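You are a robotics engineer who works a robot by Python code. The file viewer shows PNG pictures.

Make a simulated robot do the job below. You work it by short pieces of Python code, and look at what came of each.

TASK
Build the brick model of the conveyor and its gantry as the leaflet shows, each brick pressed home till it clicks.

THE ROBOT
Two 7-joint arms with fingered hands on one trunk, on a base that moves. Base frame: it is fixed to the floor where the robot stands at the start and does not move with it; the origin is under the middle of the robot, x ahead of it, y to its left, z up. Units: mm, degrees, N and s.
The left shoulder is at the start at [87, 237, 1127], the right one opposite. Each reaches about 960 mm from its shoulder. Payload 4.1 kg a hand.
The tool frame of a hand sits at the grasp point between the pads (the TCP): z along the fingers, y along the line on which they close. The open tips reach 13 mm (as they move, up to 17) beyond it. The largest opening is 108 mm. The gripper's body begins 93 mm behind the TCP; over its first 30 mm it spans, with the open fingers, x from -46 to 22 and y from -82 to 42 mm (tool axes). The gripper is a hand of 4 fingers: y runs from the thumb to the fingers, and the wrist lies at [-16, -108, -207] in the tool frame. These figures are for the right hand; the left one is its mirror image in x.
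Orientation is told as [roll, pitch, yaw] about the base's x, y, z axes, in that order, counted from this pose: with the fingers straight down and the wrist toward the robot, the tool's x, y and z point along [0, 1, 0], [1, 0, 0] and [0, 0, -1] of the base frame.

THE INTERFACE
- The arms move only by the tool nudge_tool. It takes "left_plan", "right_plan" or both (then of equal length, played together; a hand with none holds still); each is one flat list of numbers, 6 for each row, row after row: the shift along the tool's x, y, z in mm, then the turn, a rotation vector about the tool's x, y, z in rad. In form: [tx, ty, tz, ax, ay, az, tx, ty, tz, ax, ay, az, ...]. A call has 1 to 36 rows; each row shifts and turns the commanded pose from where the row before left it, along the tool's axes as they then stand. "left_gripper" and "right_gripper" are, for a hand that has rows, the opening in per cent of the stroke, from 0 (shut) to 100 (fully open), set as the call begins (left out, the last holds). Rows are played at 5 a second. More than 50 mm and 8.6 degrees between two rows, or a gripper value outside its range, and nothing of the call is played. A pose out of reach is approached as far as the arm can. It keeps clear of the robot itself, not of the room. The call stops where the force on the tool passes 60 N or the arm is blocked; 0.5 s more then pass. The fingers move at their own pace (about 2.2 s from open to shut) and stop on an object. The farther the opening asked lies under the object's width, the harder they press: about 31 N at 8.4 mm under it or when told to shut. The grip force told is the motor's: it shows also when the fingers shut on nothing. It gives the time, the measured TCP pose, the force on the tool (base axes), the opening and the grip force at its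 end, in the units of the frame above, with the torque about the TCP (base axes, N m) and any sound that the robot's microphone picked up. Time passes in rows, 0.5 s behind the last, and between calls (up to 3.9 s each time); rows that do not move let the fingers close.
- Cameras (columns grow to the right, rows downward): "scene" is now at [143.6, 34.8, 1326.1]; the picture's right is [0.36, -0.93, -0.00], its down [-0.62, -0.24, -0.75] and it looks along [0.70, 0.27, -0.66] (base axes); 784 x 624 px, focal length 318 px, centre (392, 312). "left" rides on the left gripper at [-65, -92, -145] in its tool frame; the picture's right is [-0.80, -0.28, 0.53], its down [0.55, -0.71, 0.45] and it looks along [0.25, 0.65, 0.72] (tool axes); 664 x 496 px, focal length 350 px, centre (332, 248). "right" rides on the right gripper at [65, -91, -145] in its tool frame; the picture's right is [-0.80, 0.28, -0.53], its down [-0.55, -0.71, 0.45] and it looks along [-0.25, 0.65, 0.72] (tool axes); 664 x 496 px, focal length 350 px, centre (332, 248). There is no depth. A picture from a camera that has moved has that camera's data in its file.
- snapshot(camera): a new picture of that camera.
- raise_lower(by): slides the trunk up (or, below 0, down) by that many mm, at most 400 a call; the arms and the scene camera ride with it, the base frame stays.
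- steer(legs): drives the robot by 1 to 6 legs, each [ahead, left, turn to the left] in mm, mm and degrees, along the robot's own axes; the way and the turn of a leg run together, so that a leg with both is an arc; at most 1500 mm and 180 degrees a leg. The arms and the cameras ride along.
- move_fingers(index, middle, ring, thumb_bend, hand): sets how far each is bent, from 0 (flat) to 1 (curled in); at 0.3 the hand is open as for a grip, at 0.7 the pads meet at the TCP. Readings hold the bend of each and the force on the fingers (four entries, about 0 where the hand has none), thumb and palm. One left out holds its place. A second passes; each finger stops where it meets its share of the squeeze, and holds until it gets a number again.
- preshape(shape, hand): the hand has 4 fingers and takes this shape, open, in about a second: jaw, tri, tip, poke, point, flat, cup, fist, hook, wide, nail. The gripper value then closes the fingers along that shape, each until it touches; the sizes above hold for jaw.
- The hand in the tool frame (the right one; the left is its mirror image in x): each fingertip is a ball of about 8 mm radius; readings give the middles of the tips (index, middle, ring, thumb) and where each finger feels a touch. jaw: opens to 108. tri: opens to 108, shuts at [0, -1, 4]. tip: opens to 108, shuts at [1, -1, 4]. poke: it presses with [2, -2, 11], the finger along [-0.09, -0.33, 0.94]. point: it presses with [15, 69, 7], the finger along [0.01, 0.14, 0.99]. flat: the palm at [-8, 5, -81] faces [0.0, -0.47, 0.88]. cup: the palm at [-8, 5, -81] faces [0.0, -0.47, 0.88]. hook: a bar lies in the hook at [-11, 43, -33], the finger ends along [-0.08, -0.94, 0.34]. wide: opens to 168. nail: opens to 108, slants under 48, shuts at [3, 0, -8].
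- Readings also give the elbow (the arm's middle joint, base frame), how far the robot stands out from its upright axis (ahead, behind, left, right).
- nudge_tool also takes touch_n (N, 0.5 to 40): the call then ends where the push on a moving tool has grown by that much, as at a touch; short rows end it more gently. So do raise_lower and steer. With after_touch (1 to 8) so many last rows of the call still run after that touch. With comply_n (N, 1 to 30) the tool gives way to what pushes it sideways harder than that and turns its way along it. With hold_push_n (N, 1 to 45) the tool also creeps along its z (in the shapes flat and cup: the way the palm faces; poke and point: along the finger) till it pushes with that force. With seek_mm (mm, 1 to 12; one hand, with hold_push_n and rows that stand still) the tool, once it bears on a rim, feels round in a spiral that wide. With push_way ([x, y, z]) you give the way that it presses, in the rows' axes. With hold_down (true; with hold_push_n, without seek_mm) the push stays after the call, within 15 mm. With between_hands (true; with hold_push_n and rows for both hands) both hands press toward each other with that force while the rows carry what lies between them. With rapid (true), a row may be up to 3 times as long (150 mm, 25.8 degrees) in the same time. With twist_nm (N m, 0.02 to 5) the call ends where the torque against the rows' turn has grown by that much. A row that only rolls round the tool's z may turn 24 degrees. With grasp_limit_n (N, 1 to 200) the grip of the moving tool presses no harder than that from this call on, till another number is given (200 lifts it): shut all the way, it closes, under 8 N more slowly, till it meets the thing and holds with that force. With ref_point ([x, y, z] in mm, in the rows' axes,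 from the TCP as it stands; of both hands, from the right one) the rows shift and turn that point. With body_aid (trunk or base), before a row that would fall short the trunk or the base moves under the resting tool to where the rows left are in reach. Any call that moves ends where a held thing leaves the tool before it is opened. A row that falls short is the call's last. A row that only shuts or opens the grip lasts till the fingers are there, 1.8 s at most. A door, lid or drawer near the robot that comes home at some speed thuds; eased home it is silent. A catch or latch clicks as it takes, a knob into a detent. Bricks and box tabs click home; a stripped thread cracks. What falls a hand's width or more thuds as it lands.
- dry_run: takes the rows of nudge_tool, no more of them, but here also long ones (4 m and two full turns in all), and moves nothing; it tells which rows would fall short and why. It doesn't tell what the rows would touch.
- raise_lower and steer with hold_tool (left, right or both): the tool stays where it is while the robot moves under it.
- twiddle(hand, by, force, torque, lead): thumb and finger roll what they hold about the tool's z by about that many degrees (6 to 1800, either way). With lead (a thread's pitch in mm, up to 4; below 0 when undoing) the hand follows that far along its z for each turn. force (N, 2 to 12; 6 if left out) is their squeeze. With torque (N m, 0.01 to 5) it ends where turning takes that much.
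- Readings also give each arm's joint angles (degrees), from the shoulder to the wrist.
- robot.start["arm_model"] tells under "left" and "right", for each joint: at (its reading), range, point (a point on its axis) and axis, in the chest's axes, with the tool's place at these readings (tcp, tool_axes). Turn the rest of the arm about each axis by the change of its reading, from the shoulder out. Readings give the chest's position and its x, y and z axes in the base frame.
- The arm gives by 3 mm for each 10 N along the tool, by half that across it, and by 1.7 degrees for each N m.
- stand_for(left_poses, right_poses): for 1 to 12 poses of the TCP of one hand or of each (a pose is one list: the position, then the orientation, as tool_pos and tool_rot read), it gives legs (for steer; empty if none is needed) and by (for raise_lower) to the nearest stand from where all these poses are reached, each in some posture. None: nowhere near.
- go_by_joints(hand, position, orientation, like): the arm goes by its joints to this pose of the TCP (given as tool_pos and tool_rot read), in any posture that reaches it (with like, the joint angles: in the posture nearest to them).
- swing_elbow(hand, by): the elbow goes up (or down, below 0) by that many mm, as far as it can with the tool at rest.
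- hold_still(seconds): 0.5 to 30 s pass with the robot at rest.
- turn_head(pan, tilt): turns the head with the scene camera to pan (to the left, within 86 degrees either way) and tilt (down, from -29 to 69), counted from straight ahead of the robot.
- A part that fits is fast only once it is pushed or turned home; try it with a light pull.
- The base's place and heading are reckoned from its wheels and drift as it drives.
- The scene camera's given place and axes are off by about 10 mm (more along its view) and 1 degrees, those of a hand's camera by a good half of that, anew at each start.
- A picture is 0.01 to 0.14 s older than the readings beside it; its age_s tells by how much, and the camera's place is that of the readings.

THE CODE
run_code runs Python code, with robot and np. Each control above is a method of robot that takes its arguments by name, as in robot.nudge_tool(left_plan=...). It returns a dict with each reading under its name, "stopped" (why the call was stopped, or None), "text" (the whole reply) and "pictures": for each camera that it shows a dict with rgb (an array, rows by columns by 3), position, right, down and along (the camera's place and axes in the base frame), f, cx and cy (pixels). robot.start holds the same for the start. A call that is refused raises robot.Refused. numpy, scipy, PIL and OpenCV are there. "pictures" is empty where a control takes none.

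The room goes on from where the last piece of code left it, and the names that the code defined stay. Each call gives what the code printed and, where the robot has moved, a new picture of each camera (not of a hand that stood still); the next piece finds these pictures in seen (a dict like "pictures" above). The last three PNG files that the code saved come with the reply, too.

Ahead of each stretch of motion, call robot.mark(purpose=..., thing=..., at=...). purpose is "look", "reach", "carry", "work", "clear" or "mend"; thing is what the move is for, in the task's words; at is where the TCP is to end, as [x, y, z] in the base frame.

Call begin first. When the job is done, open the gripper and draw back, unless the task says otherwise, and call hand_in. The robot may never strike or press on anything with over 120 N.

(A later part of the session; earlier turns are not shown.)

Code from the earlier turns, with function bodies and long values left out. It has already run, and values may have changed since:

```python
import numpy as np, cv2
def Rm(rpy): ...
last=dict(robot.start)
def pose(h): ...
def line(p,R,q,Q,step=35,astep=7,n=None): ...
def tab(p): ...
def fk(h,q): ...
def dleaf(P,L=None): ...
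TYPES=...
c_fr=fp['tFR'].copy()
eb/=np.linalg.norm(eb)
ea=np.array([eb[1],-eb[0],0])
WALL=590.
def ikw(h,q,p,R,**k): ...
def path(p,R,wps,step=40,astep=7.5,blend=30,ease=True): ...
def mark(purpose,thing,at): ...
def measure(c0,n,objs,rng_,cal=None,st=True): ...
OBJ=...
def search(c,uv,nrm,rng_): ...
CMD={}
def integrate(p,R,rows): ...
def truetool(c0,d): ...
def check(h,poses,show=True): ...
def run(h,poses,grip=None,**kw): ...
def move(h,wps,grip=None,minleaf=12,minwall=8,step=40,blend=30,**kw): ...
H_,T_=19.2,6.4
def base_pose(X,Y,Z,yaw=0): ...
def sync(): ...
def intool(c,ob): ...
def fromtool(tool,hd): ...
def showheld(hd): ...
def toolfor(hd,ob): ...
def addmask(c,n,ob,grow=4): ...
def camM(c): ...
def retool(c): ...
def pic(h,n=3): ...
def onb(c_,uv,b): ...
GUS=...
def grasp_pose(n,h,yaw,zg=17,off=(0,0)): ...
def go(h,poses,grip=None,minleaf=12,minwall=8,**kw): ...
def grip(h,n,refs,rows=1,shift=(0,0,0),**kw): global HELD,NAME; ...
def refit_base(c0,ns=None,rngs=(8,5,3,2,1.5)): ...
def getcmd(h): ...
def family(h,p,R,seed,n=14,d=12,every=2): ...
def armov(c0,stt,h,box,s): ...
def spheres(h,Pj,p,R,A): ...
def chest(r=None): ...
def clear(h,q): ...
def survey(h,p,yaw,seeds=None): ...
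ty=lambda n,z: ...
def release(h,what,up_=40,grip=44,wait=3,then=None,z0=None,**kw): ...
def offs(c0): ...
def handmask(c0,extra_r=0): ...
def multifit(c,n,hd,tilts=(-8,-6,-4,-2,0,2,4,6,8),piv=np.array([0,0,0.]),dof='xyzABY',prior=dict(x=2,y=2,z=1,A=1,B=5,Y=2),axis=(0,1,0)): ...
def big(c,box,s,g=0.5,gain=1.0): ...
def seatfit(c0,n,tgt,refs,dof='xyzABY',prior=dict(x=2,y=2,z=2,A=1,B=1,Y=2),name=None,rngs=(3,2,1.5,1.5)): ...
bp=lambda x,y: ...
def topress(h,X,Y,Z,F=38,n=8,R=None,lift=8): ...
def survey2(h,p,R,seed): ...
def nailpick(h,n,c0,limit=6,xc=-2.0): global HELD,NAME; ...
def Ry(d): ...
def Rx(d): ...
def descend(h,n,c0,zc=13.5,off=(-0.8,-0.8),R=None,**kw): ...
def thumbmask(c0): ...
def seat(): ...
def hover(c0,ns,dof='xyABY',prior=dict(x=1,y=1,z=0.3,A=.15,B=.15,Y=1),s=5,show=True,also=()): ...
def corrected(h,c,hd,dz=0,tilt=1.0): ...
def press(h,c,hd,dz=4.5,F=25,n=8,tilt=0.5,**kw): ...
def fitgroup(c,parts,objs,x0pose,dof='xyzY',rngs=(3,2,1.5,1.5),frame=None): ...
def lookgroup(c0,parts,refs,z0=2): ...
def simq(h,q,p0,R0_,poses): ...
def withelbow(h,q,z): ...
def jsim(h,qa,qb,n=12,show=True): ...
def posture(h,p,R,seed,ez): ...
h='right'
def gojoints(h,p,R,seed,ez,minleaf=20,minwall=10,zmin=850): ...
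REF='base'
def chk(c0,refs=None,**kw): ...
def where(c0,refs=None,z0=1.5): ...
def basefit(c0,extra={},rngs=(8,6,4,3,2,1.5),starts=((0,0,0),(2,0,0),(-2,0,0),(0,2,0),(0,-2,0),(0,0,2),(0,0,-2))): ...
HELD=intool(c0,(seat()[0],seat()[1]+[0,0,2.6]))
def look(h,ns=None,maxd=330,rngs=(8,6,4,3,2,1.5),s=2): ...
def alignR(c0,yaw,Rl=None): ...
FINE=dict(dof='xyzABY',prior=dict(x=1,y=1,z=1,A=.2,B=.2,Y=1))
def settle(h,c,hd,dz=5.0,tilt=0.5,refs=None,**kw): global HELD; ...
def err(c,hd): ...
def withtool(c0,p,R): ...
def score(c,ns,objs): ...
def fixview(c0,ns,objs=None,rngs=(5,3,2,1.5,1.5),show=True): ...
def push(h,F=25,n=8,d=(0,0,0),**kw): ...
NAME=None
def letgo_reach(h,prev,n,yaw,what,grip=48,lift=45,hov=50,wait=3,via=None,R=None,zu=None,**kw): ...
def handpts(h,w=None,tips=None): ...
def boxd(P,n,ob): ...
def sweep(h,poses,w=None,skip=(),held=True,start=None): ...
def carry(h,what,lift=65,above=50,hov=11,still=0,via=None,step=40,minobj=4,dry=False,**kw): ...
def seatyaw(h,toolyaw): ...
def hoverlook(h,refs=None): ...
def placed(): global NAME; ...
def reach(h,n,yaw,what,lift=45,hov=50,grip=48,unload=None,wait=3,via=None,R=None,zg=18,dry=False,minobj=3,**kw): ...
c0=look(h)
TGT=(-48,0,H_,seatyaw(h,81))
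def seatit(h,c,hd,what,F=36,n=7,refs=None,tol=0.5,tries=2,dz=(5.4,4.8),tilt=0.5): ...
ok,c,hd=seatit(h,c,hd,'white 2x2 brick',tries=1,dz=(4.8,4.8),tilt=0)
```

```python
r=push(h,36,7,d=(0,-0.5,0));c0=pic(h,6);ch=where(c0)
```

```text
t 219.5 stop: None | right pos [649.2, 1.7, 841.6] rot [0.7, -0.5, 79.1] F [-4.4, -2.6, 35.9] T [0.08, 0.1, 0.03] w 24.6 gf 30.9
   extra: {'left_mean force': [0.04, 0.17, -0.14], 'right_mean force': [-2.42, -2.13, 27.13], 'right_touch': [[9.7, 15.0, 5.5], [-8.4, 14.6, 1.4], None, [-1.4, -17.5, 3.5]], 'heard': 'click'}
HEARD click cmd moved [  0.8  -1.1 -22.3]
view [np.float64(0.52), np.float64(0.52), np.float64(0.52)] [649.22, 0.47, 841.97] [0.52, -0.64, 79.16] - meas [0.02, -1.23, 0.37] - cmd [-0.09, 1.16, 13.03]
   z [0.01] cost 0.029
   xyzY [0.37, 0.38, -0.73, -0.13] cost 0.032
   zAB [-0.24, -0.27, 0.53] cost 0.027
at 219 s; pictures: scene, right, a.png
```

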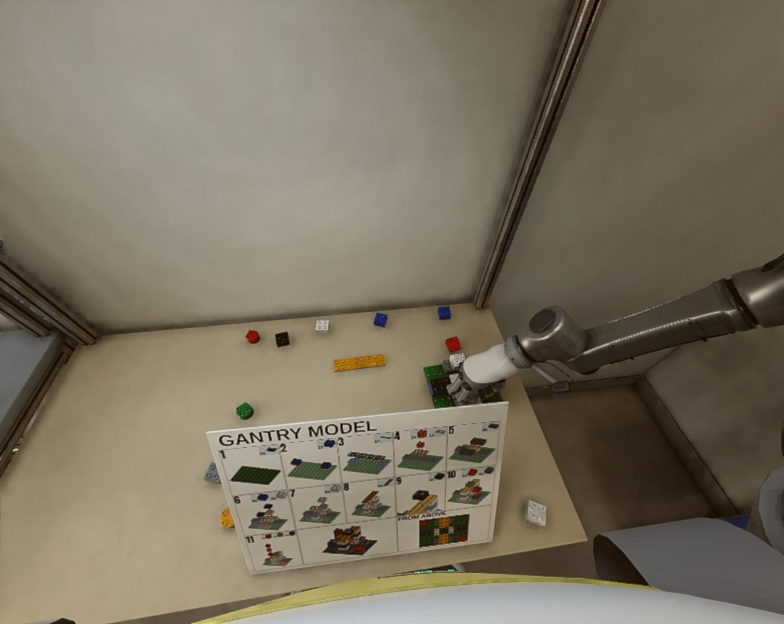

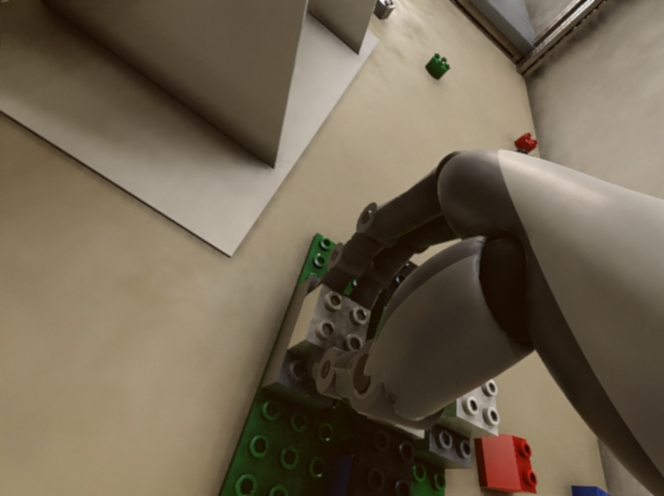

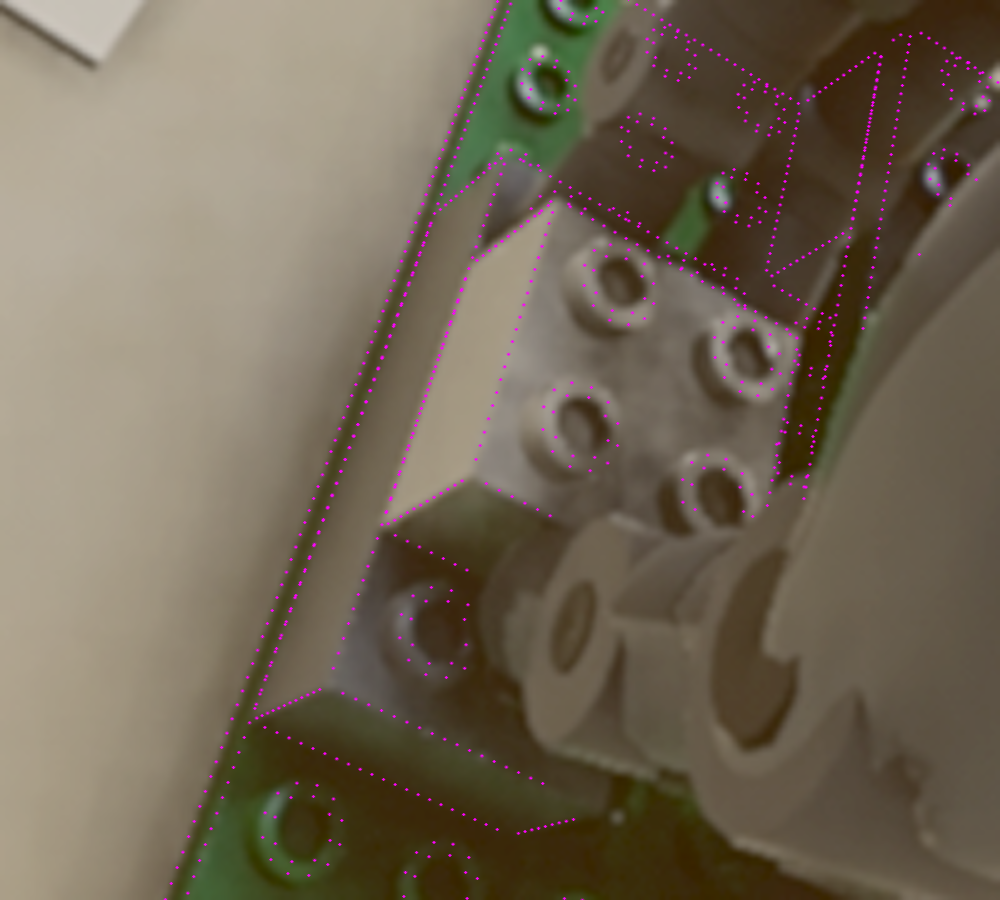

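```python
placed()
print(WALL,[ (n,tab(OBJ[n][1]).round()) for n in ('blue1','blue2','whiteD','black','red')])
def handwall(h,p,R,w=50):
    P,rr=handpts(h,w);s=1 if h=='right' else -1
    P=np.vstack([P,[[s*x,y,z] for x in(-46,22) for y in(-82,42) for z in(-93,-123)]]);rr=np.r_[rr,np.zeros(8)]
    return (WALL-((P@R.T+p)-c_fr)@ea-rr).min()
q=last['right_joint angles']
for n,y in (('blue1',77),('blue2',56),('whiteD',73.8),('whiteD',-16.2),('black',89.2),('black',-0.8)):
    for ln in (0,8,12):
        p,R=grasp_pose(n,h,y,zg=18.5);R=R@Ry(-ln) if y>30 else R@Rx(-ln);qq,ok=ikw(h,[78,40,-125,95,0,10,60],p,R,it=80);c_=clear(h,qq)
        print(n,y,ln,ok,'leaf %.0f wall %.0f hand %.0f'%(c_[0],c_[2],handwall(h,p,R)),qq.round(),c_[4].round(),(-R[:,2]).round(2))
```

```text
590.0 [('blue1', array([539., 143., 802.])), ('blue2', array([536., 323., 802.])), ('whiteD', array([528., 480., 802.])), ('black', array([501., 582., 802.])), ('red', array([517., 658., 802.]))]
blue1 77 0 True leaf 176 wall -14 hand 4 [  72.   41. -130.   53.    9.   46.   56.] [ 637. -161. 1244.] [-0. -0.  1.]
blue1 77 8 True leaf 189 wall 15 hand 17 [  70.   46. -123.   63.    5.   34.   50.] [ 616. -188. 1250.] [-0.1  0.   1. ]
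blue1 77 12 True leaf 193 wall 22 hand 24 [  69.   49. -119.   67.    3.   29.   48.] [ 604. -200. 1247.] [-0.2  0.1  1. ]
blue2 56 0 True leaf 167 wall 6 hand -4 [  77.   33. -125.   72.   16.   10.   73.] [ 674. -106. 1255.] [-0. -0.  1.]
blue2 56 8 True leaf 166 wall 17 hand 8 [  75.   35. -120.   78.   11.   -2.   69.] [ 664. -120. 1247.] [-0.1  0.1  1. ]
blue2 56 12 True leaf 164 wall 22 hand 14 [  73.   36. -118.   80.    9.   -7.   68.] [ 659. -126. 1241.] [-0.2  0.1  1. ]
whiteD 73.8 0 True leaf 138 wall 7 hand 13 [  81.   10. -135.   51.   20.   26.   76.] [ 710.   36. 1235.] [-0. -0.  1.]
whiteD 73.8 8 True leaf 143 wall 27 hand 26 [  81.   14. -128.   61.   15.   13.   70.] [ 709.   14. 1240.] [-0.1  0.   1. ]
whiteD 73.8 12 True leaf 140 wall 33 hand 33 [  80.   16. -125.   64.   12.    6.   67.] [ 706.    3. 1237.] [-0.2  0.1  1. ]
whiteD -16.2 0 True leaf 71 wall 12 hand 11 [ 67.  10. -99.  73.  30. -66. 107.] [ 680.   29. 1157.] [-0. -0.  1.]
whiteD -16.2 8 True leaf 27 wall 18 hand 15 [ 58.   9. -91.  72.  13. -72. 105.] [ 653.   27. 1109.] [-0.1  0.   1. ]
whiteD -16.2 12 True leaf 6 wall 22 hand 16 [ 54.   8. -88.  71.   5. -73. 104.] [ 637.   29. 1087.] [-0.2  0.1  1. ]
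black 89.2 0 False leaf 71 wall 14 hand 31 [  75.   -9. -146.   18.   19.   49.   80.] [ 678.  143. 1166.] [-0. -0.  1.]
black 89.2 8 True leaf 114 wall 37 hand 44 [  81.   -2. -136.   40.   17.   30.   69.] [ 701.  114. 1212.] [-0.1  0.   1. ]
black 89.2 12 True leaf 121 wall 51 hand 51 [  81.    1. -132.   47.   14.   22.   66.] [ 705.  100. 1219.] [-0.2  0.   1. ]
black -0.8 0 True leaf 76 wall 38 hand 38 [  71.   -0. -104.   64.   34.  -56.  100.] [ 685.  102. 1167.] [-0. -0.  1.]
black -0.8 8 True leaf 33 wall 44 hand 42 [ 62.   0. -96.  65.  15. -62.  99.] [ 660.   89. 1119.] [-0.1  0.   1. ]
black -0.8 12 True leaf 12 wall 47 hand 43 [ 57.  -0. -92.  64.   6. -63.  98.] [ 645.   87. 1096.] [-0.2  0.   1. ]
at 219 s; pictures: none, as the robot has not moved
```

```python
def reach(h,n,yaw,what,lift=45,hov=50,grip=48,unload=None,wait=3,via=None,R=None,zg=18,dry=False,minobj=3,comp=(2.0,3.0),**kw):
    p0,R0_=CMD[h];pm=pose(h)[0];loaded=pm[2]-p0[2]>5
    q=np.r_[p0[:2]+(np.array(comp) if loaded else 0),max(p0[2],pm[2]+2.5) if unload is None else unload]
    p,Rg=grasp_pose(n,h,yaw,zg=zg);Rg=Rg if R is None else R
    poses=path(q,R0_,[(q+[0,0,lift],R0_)]+(via or [])+[(p+[0,0,hov],Rg)],blend=25)
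    d=sweep(h,poses,w=grip*1.07,start=(q,R0_));poses=[(q,R0_)]*wait+poses
    if dry:return check(h,poses)
    if min(d[2:])<minobj:raise Exception('not moved: piece clearance')
    mark('reach',what,p);return go(h,poses,grip=grip,**kw)
r=reach(h,'blue1',77,'blue 2x2 brick',lift=52,hov=52,grip=45,R=Rm([0,0,77])@Ry(-13),minwall=18)
c0=look(h)
```

```text
sweep: 4 whiteB | 12 whiteB | 21 orange | 20 orange | 23 whiteC | 26 whiteC | 43 slope | 39 blue1 | 36 blue1
rows 12 ik True leaf 98 (row 0, part 21) wall 24 end elbow [ 584. -224. 1267.] q [  69.   55. -110.   71.  -15.   30.   62.] | short: None
t 222.4 stop: None | right pos [904.9, -50.7, 871.0] rot [-12.7, 0.1, 76.9] F [0.3, 0.1, -0.3] T [0.0, -0.02, -0.02] w 49.6 gf 0.1
   extra: {'the right wrist leant on something, up to 28 N': ''}
   real clear [215.   3.  28.] elbow [584.6, -227.4, 1267.5] q [68.8, 55.0, -109.8, 71.8, -16.0, 29.8, 62.5]
blue1 moved {'x': 2.63, 'y': 0.46, 'Y': 0.32} at [909.56, -53.56, 801.77] yaw -13.6 inl 0.76 n 200
slope moved {'x': 2.47, 'y': 0.36, 'Y': 0.81} at [806.83, -33.14, 801.77] yaw 1.2 inl 0.71 n 153
at 222 s; pictures: scene, right, b.png
```

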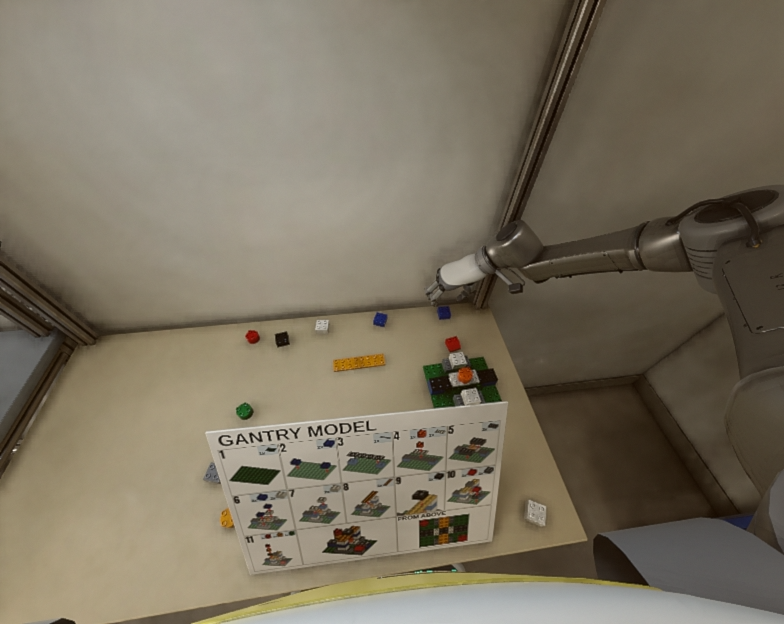

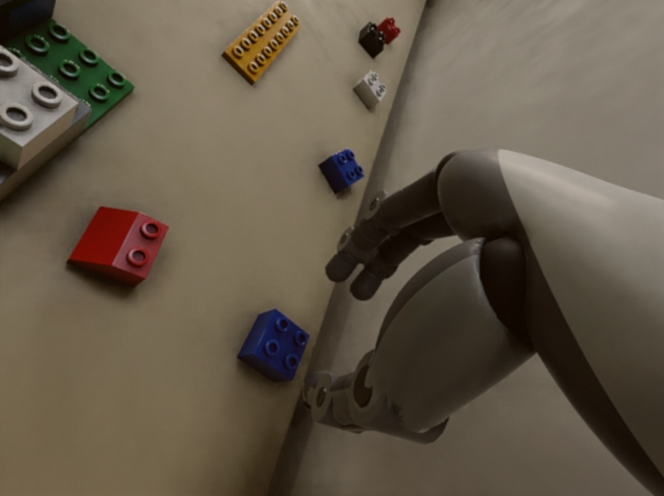

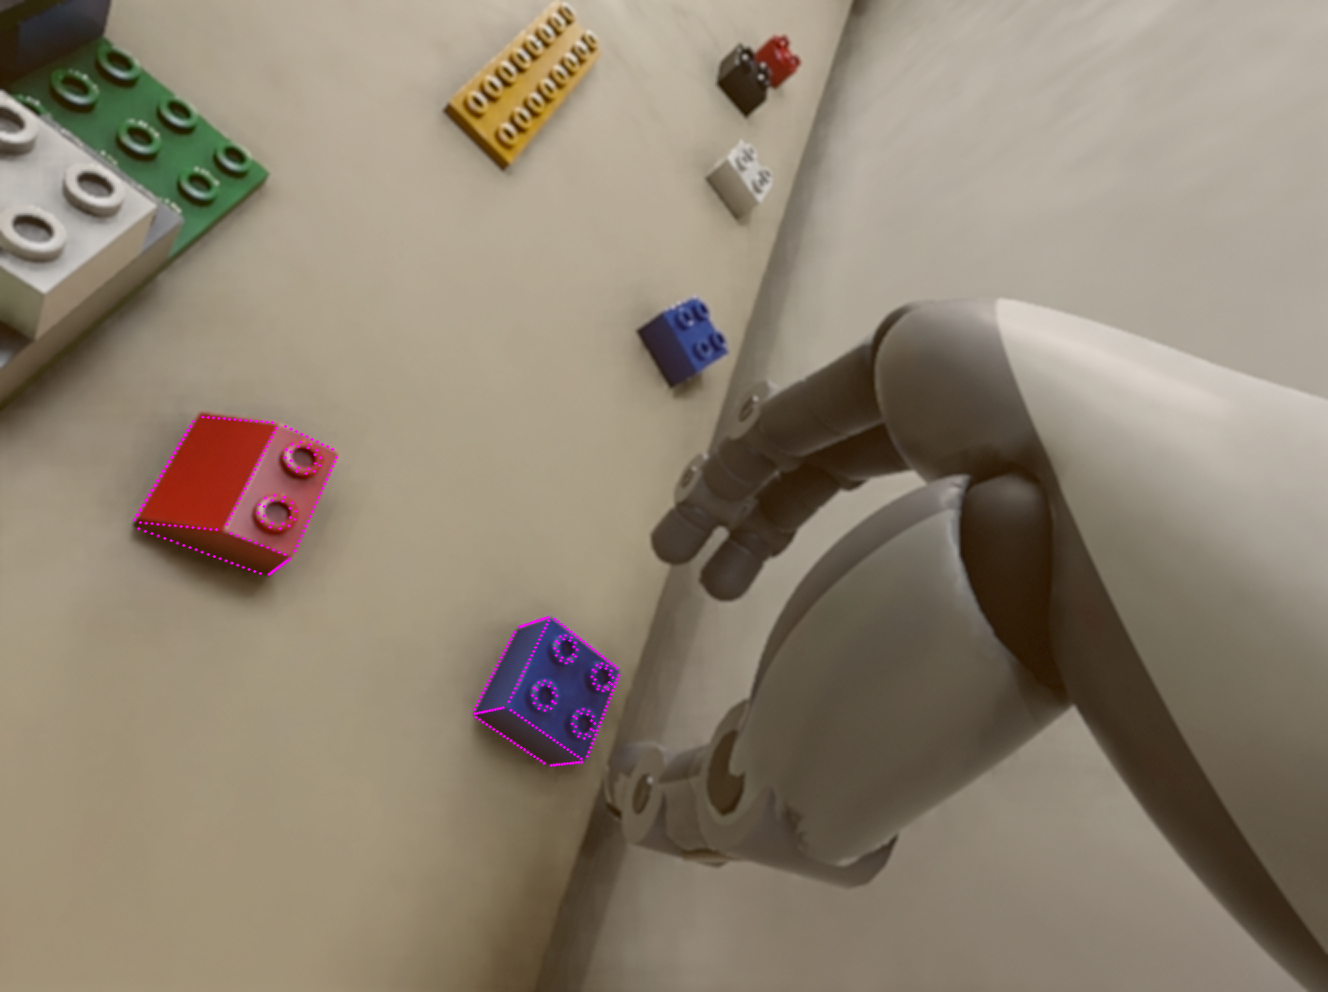

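```python
def postd(S):
    T=np.array([tab(s) for s in S]);da=np.maximum(POSTA-T[:,0],0);db=np.maximum(np.maximum(17-T[:,1],T[:,1]-47),0);return np.hypot(da,db)
POSTA=550
cp,cR=chest();p_,R_,Pj,A=fk(h,last['right_joint angles']);S,rr=spheres(h,Pj@cR.T+cp,cR@p_+cp,cR@R_,A@cR.T)
print((postd(S)-rr).round(),[tab(s).round() for s in S[11:18]])
p,R=CMD[h];R2=Rm([0,0,76.5])@Ry(-22);q=p+[-2,0,-6]
mark('mend','blue 2x2 brick',q)
r=go(h,line(p,R,q,R2,n=2))
cp,cR=chest();p_,R_,Pj,A=fk(h,last['right_joint angles']);S,rr=spheres(h,Pj@cR.T+cp,cR@p_+cp,cR@R_,A@cR.T)
print((postd(S)-rr).round())
c0=look(h)
```

```text
[537. 472. 410. 351. 296. 250. 215. 180. 169. 136. 103.  71.  38.   0.  11.  22.   4.  26.  71.  96.  45.  95.] [array([ 445.,  -26., 1066.]), array([ 475.,   -9., 1037.]), array([ 505.,   50., 1090.]), array([ 494.,   29., 1071.]), array([ 483.,    8., 1052.]), array([ 511.,   72., 1038.]), array([521., 102., 990.])]
rows 2 ik True leaf 215 (row 0, part 3) wall 32 end elbow [ 556. -240. 1251.] q [  63.   58. -103.   77.  -18.   20.   55.] | short: None
t 223.3 stop: None | right pos [904.2, -50.6, 864.8] rot [-21.7, 0.0, 76.5] F [0.4, 0.6, 0.3] T [-0.01, -0.01, 0.01] w 49.6 gf 0.0
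   extra: {'the right wrist leant on something, up to 21 N': ''}
   real clear [216.   2.  38.] elbow [556.3, -244.8, 1253.5] q [63.3, 58.4, -103.6, 79.0, -18.8, 18.5, 56.1]
[533. 472. 415. 362. 314. 276. 242. 208. 197. 164. 132. 100.  69.  33.  44.  55.  28.  36.  74. 117.  49.  95.]
blue1 moved {'x': 0.3, 'y': 2.07, 'Y': 0.02} at [909.86, -51.49, 801.77] yaw -13.6 inl 0.69 n 198
slope moved {'x': 0.06, 'y': 2.01, 'Y': 0.01} at [806.89, -31.13, 801.77] yaw 1.2 inl 0.67 n 164
at 223 s; pictures: scene, right, left, b.png
```

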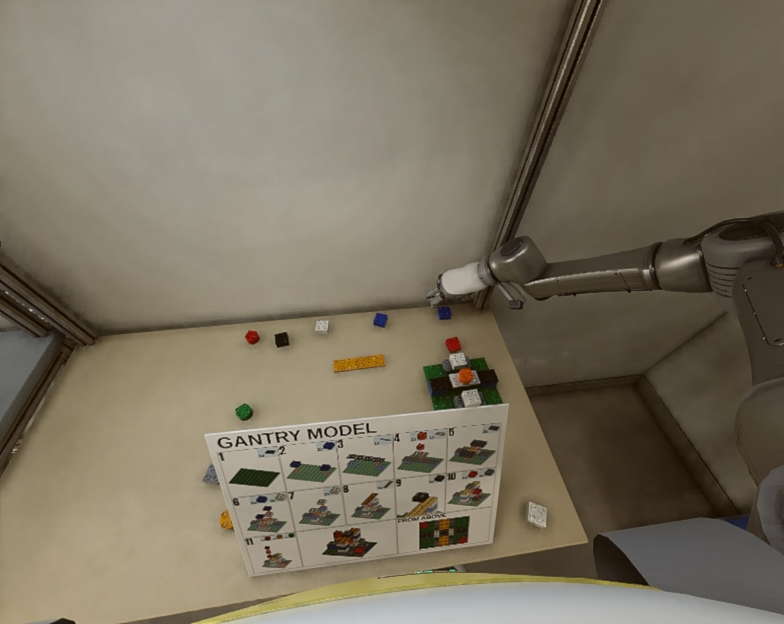

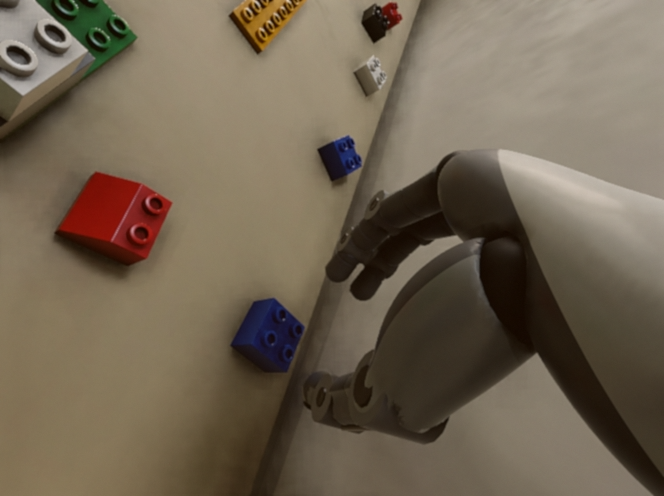

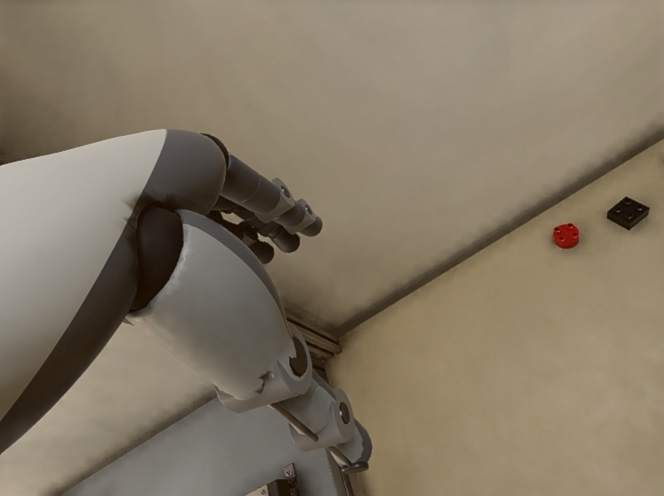

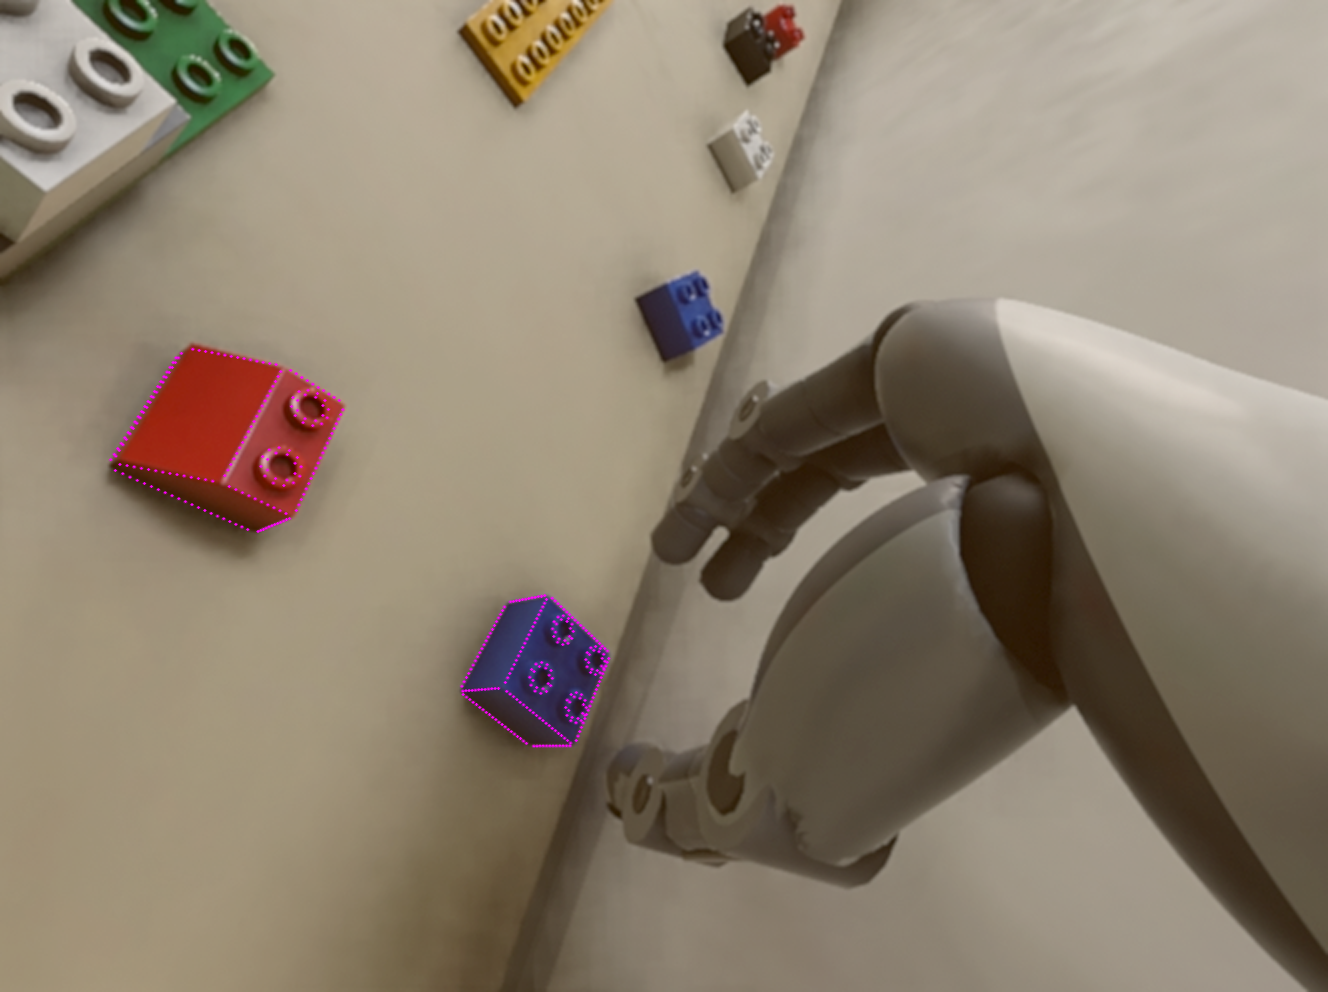

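```python
POSTA=543
def postd(S):
    d=S-c_fr;a=d@ea;b=d@eb;return np.hypot(np.maximum(POSTA-a,0),np.maximum(np.maximum(10-b,b-54),0))
print(tab(S[13]),(S[13]-c_fr)@ea,(S[13]-c_fr)@eb)
def clear(h,q):
    cp,cR=chest();p,R,Pj,A=fk(h,q);S,r=spheres(h,Pj@cR.T+cp,cR@p+cp,cR@R,A@cR.T)
    dl=np.minimum(dleaf(S),np.linalg.norm(S[:,None]-GUS[None],axis=2).min(1))-r;dw=np.minimum(WALL-(S-c_fr)@ea,postd(S))-r
    return dl.min(),int(dl.argmin()),dw.min(),cR@p+cp,cR@Pj[3]+cp
print(clear(h,last['right_joint angles']))
```

```text
[ 472.4   49.7 1074.6] 472.42823604469083 49.74247315633712
(np.float64(216.28126498407482), 2, np.float64(18.748509407170907), array([902.9, -51.5, 866.4]), array([ 557.9, -243.6, 1252.9]))
at 223 s; pictures: none, as the robot has not moved
```

```python
mark('reach','blue 2x2 brick',OBJ['blue1'][1]+[0,0,18])
r=descend(h,'blue1',c0,zc=13.8,off=(-0.5,-0.8),R=alignR(c0,0,Rm([0,0,76.4])@Ry(-22)),minwall=10)
c=grip(h,'blue1',None,rows=3)
print(last['right_finger forces'])
TGT=(48,0,2*H_,seatyaw(h,81));print(TGT)
carry(h,'blue 2x2 brick',lift=50,above=28,hov=11,dry=True)
```

```text
rows 4 ik True leaf 192 (row 3, part 3) wall 15 end elbow [ 559. -230. 1210.] q [  57.   54. -100.   72.  -17.   20.   51.] | short: None
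t 224.6 stop: None | right pos [909.2, -53.6, 817.2] rot [-22.0, 0.2, 76.4] F [1.2, 0.2, 0.7] T [0.01, 0.0, 0.0] w 49.6 gf 0.0
   real clear [193.   3.  16.] elbow [557.5, -233.7, 1211.1] q [57.4, 54.0, -100.1, 72.2, -17.4, 19.4, 50.9]
t 226.3 stop: None | right pos [908.8, -53.1, 817.2] rot [-22.0, 0.2, 76.5] F [-0.9, 0.1, 0.4] T [-0.02, 0.02, 0.01] w 22.1 gf 31.1
   extra: {'left_mean force': [-0.03, -0.1, 0.08], 'right_mean force': [-0.14, -0.06, 0.13], 'right_touch': [[9.0, 14.5, 3.9], [-9.5, 12.9, 3.8], None, [-2.5, -18.6, 3.4]]}
blue1 moved {'x': -0.76, 'y': -3.84, 'Y': -3.34} at [909.1, -55.33, 801.77] yaw -16.9 inl 0.69 n 88
held at [4.85, -1.41, 15.57] turn z,y,x [-176.6, 22.1, -0.07]
[14.5, 14.4, 0.1, 0.0, 28.8, 0.1]
(48, 0, 38.4, 0)
target [742.6 -11.3 862.7] [-22.1   0.1  86.1]
   sweep: 63 slope | 61 slope | 39 slope | 36 slope | 21 whiteC | 19 whiteC | 7 whiteC
rows 7 ik True leaf 142 (row 5, part 19) wall 15 end elbow [ 478. -291. 1280.] q [  58.   72. -106.  107.  -30.    8.   53.] | short: None
at 226 s; pictures: scene, right, b.png
```

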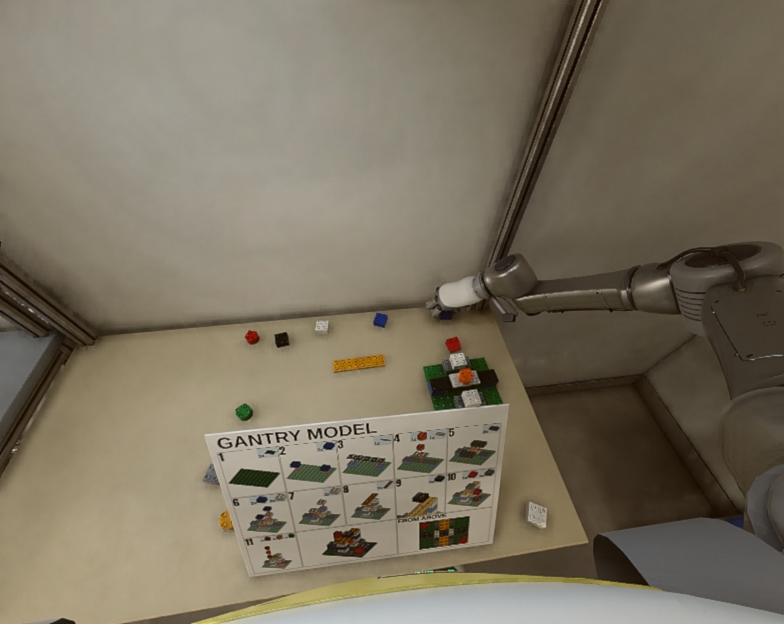

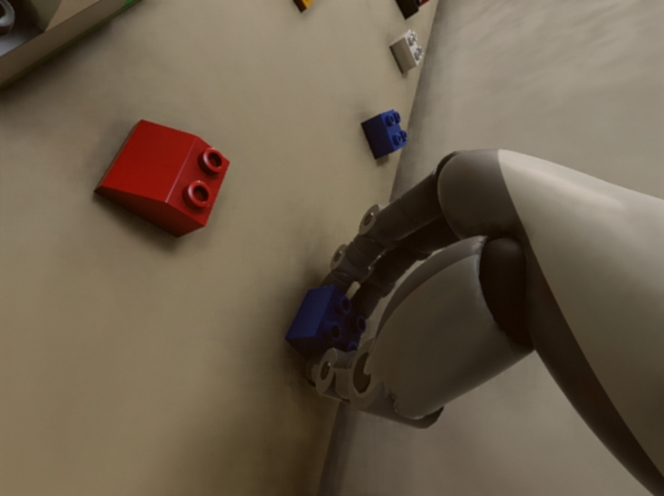

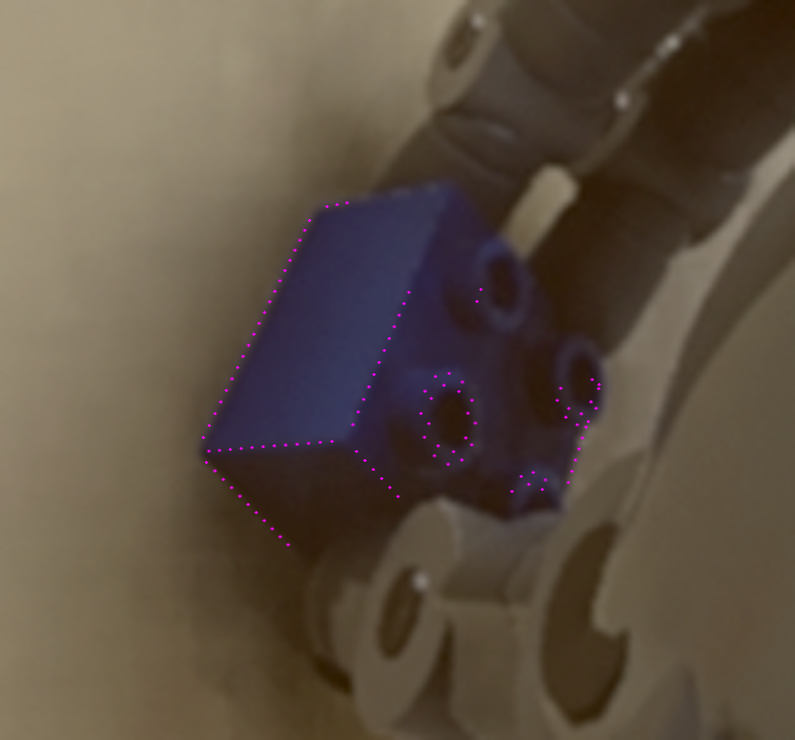

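```python
r=carry(h,'blue 2x2 brick',lift=50,above=28,hov=11,minwall=10)
def basefit2(c0):
    basefit(c0,extra={NAME:fromtool(c0['tool'],HELD)} if NAME else {},starts=((0,0,0),(3,0,0),(-3,0,0),(0,3,0),(0,-3,0),(3,3,0),(-3,-3,0),(0,0,2),(0,0,-2)))
def hoverlook(h,refs=None,**kw):
    c0=pic(h,6);basefit2(c0);refit_base(c0,rngs=(3,2,1.5,1.5));return chk(c0,refs,**{**FINE,**kw})
c,hd=hoverlook(h,prior=dict(x=1,y=1,z=1,A=.4,B=.4,Y=1))
```

```text
target [742.6 -11.3 862.7] [-22.1   0.1  86.1]
   sweep: 63 slope | 61 slope | 39 slope | 36 slope | 21 whiteC | 19 whiteC | 7 whiteC
rows 7 ik True leaf 142 (row 5, part 19) wall 15 end elbow [ 478. -291. 1280.] q [  58.   72. -106.  107.  -30.    8.   53.] | short: None
t 228.2 stop: None | right pos [744.6, -11.2, 873.5] rot [-22.0, 0.3, 86.2] F [0.2, 0.4, -1.5] T [0.02, 0.02, 0.0] w 20.2 gf 31.2
   extra: {'right_touch': [[9.4, 13.6, 3.1], [-9.1, 14.0, 3.7], None, [-0.5, -18.2, 2.5]]}
   real clear [140.  16. 171.] elbow [478.8, -290.3, 1283.3] q [59.0, 72.2, -107.0, 107.4, -30.0, 8.0, 53.2]
basefit inl 0.63 [2.4, 0.9, -0.66]
base moved [0.68, 0.04, 0.0] turn -0.02 now [699.3  -5.8 801.8] -7.95
view [np.float64(0.49), np.float64(0.49), np.float64(0.49), np.float64(0.49), np.float64(0.49)] [744.21, -10.99, 874.07] [-21.94, 0.21, 86.18] - meas [-0.39, 0.21, 0.57] - cmd [1.64, 0.29, 0.35]
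blue1 moved {'x': 0.57, 'y': -0.06, 'z': -0.11, 'A': 0.01, 'B': 0.02, 'Y': -2.17} at [744.85, -12.69, 857.71] yaw -5.2 inl 0.57 n 145
held at [5.42, -1.6, 15.45] turn z,y,x [-178.94, 22.11, 0.82]
piece - seat (model axes): [-1.93, -0.55, 11.24] turn [-0.98, 0.12, 2.76]
   z free: [-2.17, -0.78, 11.51]
at 228 s; pictures: scene, right, a.png
```

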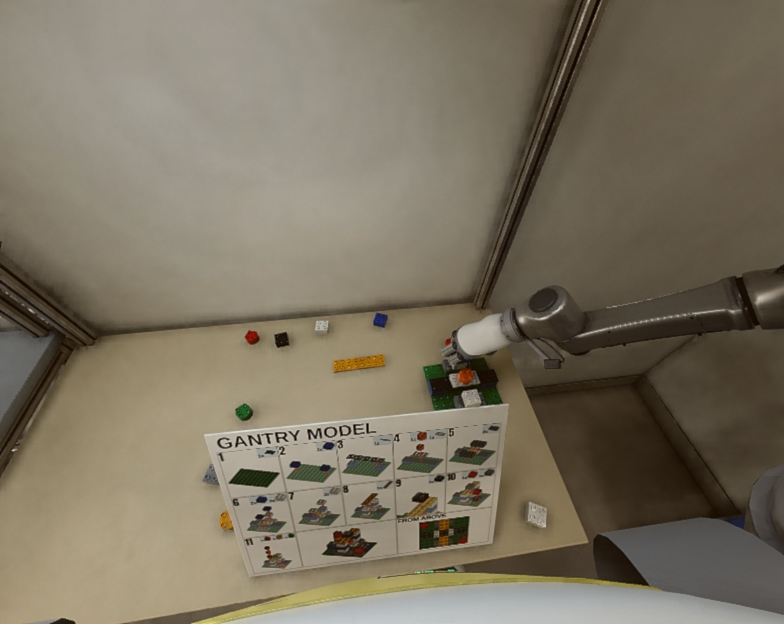

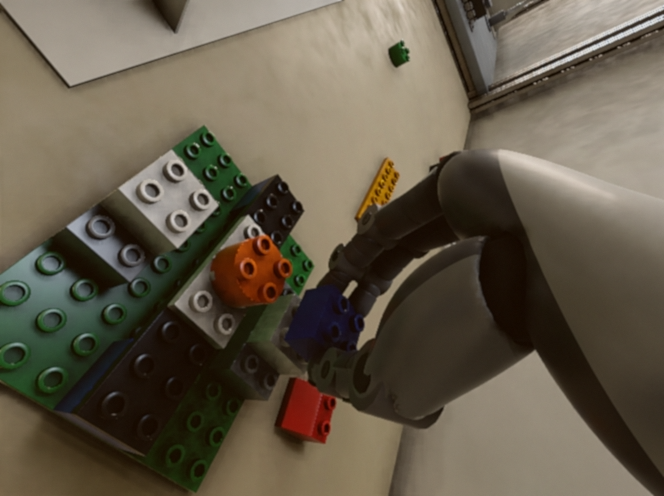

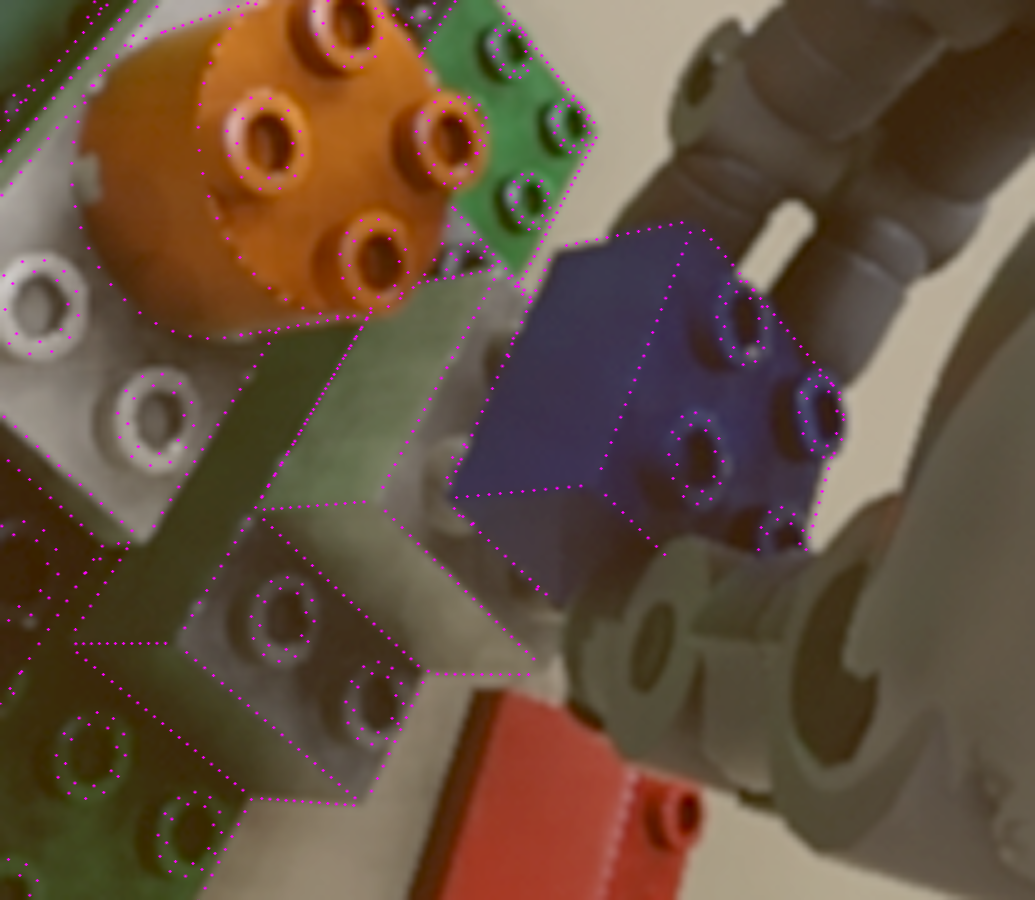

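```python
ok,c,hd=seatit(h,c,hd,'blue 2x2 brick',tol=0.6)
```

```text
t 228.9 stop: None | right pos [746.0, -10.4, 866.6] rot [-22.0, -0.5, 83.4] F [0.2, -0.4, 0.0] T [0.0, 0.0, 0.01] w 20.0 gf 31.1
   extra: {'right_touch': [[10.9, 13.9, 3.9], [-9.2, 14.2, 3.6], None, [-0.7, -18.7, 2.6]]}
view [np.float64(0.45), np.float64(0.45), np.float64(0.45), np.float64(0.45), np.float64(0.45)] [746.62, -10.93, 867.4] [-21.99, -0.51, 83.36] - meas [0.62, -0.53, 0.8] - cmd [2.01, 0.19, -0.49]
blue1 moved {'x': 0.1, 'y': -0.13, 'z': -0.16, 'A': 0.0, 'B': 0.0, 'Y': 0.01} at [747.03, -12.57, 851.13] yaw -8.0 inl 0.50 n 139
held at [5.53, -1.73, 15.29] turn z,y,x [-178.93, 22.11, 0.82]
piece - seat (model axes): [0.21, -0.13, 4.66] turn [-0.25, 0.12, -0.07]
   z free: [-0.11, -0.46, 5.01]
t 230.8 stop: None | right pos [745.5, -8.5, 857.7] rot [-22.6, -0.5, 83.4] F [-1.7, -2.8, 32.2] T [-0.09, -0.04, -0.02] w 23.5 gf 31.6
   extra: {'left_mean force': [0.17, 0.01, -0.02], 'right_mean force': [-0.13, -1.94, 25.89], 'right_touch': [[10.6, 12.3, 3.1], [-9.7, 11.7, 3.4], None, [-2.1, -20.0, 3.0]], 'heard': 'click'}
HEARD click cmd moved [  0.5   0.7 -22.6]
view [np.float64(0.45), np.float64(0.45), np.float64(0.45)] [746.79, -8.78, 858.25] [-22.72, -0.43, 83.53] - meas [1.29, -0.28, 0.55] - cmd [1.72, 1.59, 13.0]
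   z [0.19] cost 0.026
   xyzY [-0.72, -0.68, 1.05, 0.36] cost 0.026
   zAB [0.43, 0.15, -0.93] cost 0.027
at 231 s; pictures: scene, right, a.png
```

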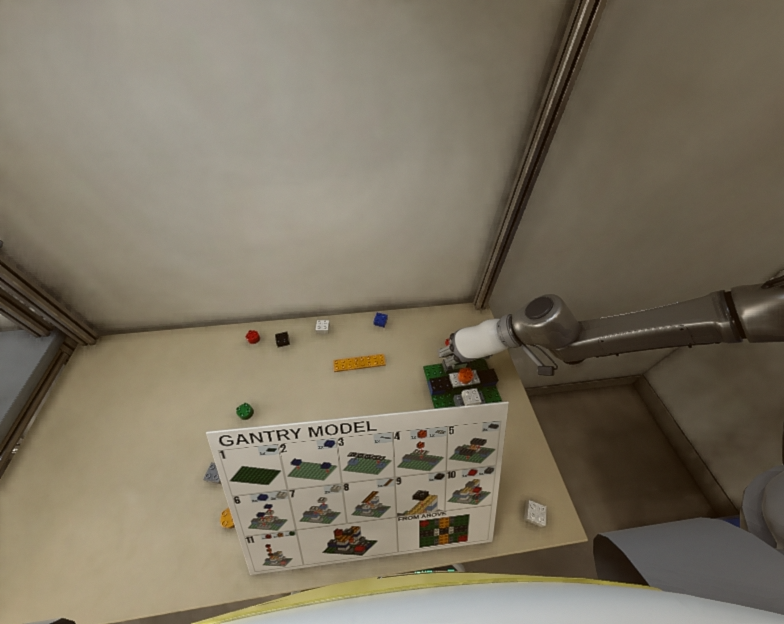

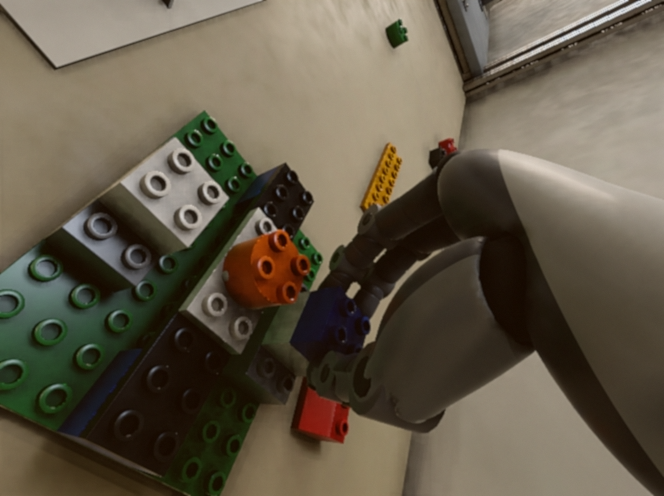

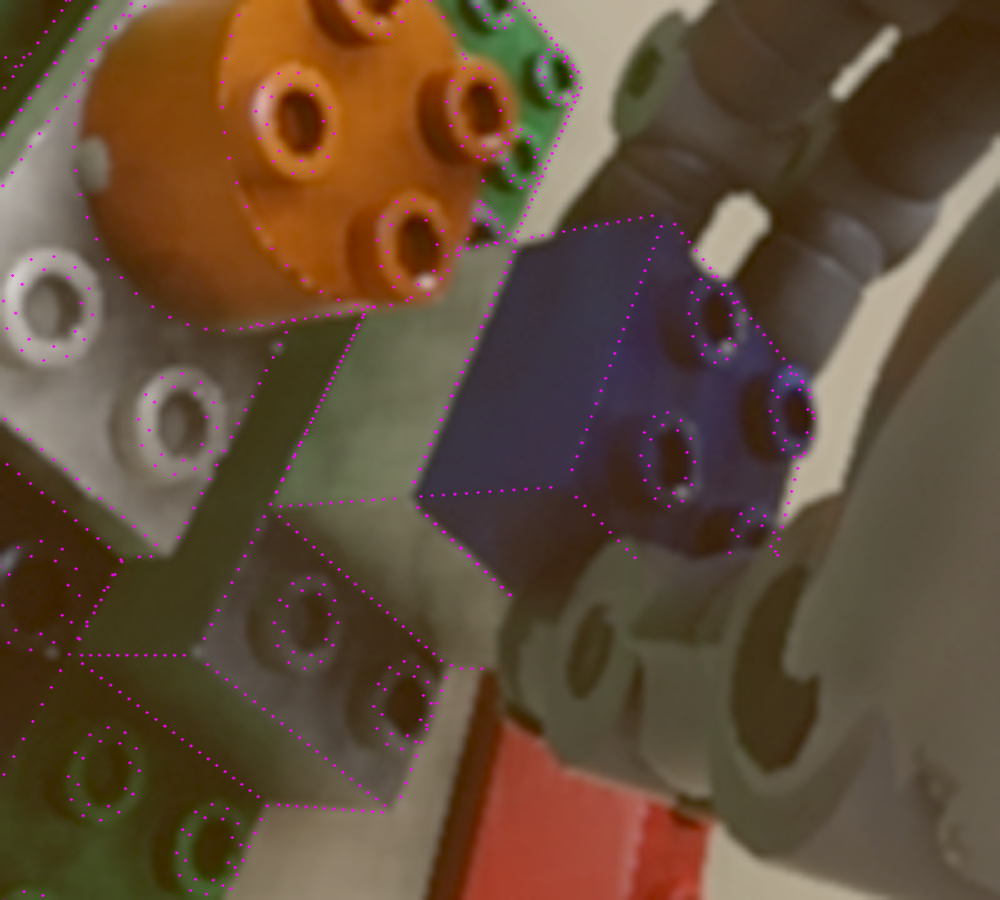

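```python
placed()
Rg=Rm([0,0,55.6])@Ry(-21);p,_=grasp_pose('blue2',h,55.6);print(handwall(h,p+[3,2,0],Rg,46))
r=reach(h,'blue2',55.6,'blue 2x2 brick',lift=35,hov=48,grip=44,R=Rg,minwall=18,comp=(1.0,2.5))
c0=look(h)
```

```text
22.103507324878137
   sweep: 2 blue1 | 4 blue1 | 13 blue1 | 28 blue1 | 51 blue1 | 38 blue2 | 30 blue2 | 29 blue2
rows 11 ik True leaf 116 (row 5, part 19) wall 28 end elbow [ 663. -133. 1283.] q [  79.   39. -121.   90.   -2.  -19.   76.] | short: None
t 233.5 stop: None | right pos [933.3, 125.2, 867.8] rot [-20.7, 0.0, 55.6] F [0.4, 0.1, 0.4] T [-0.02, 0.0, -0.03] w 48.2 gf 0.1
   real clear [169.  10.  33.] elbow [664.7, -143.8, 1281.6] q [78.7, 39.7, -120.2, 92.0, -1.3, -20.3, 74.9]
blue2 moved {'x': 0.15, 'y': 1.11, 'Y': -0.28} at [937.01, 124.4, 801.77] yaw -34.9 inl 0.68 n 200
whiteD moved {'x': 1.81, 'y': 0.31, 'Y': -0.96} at [959.74, 279.54, 801.77] yaw -17.2 inl 0.79 n 195
yplate moved {'x': 1.39, 'y': 0.47, 'Y': -0.01} at [828.85, 213.02, 801.77] yaw -9.2 inl 0.63 n 504
at 233 s; pictures: scene, right, b.png
```

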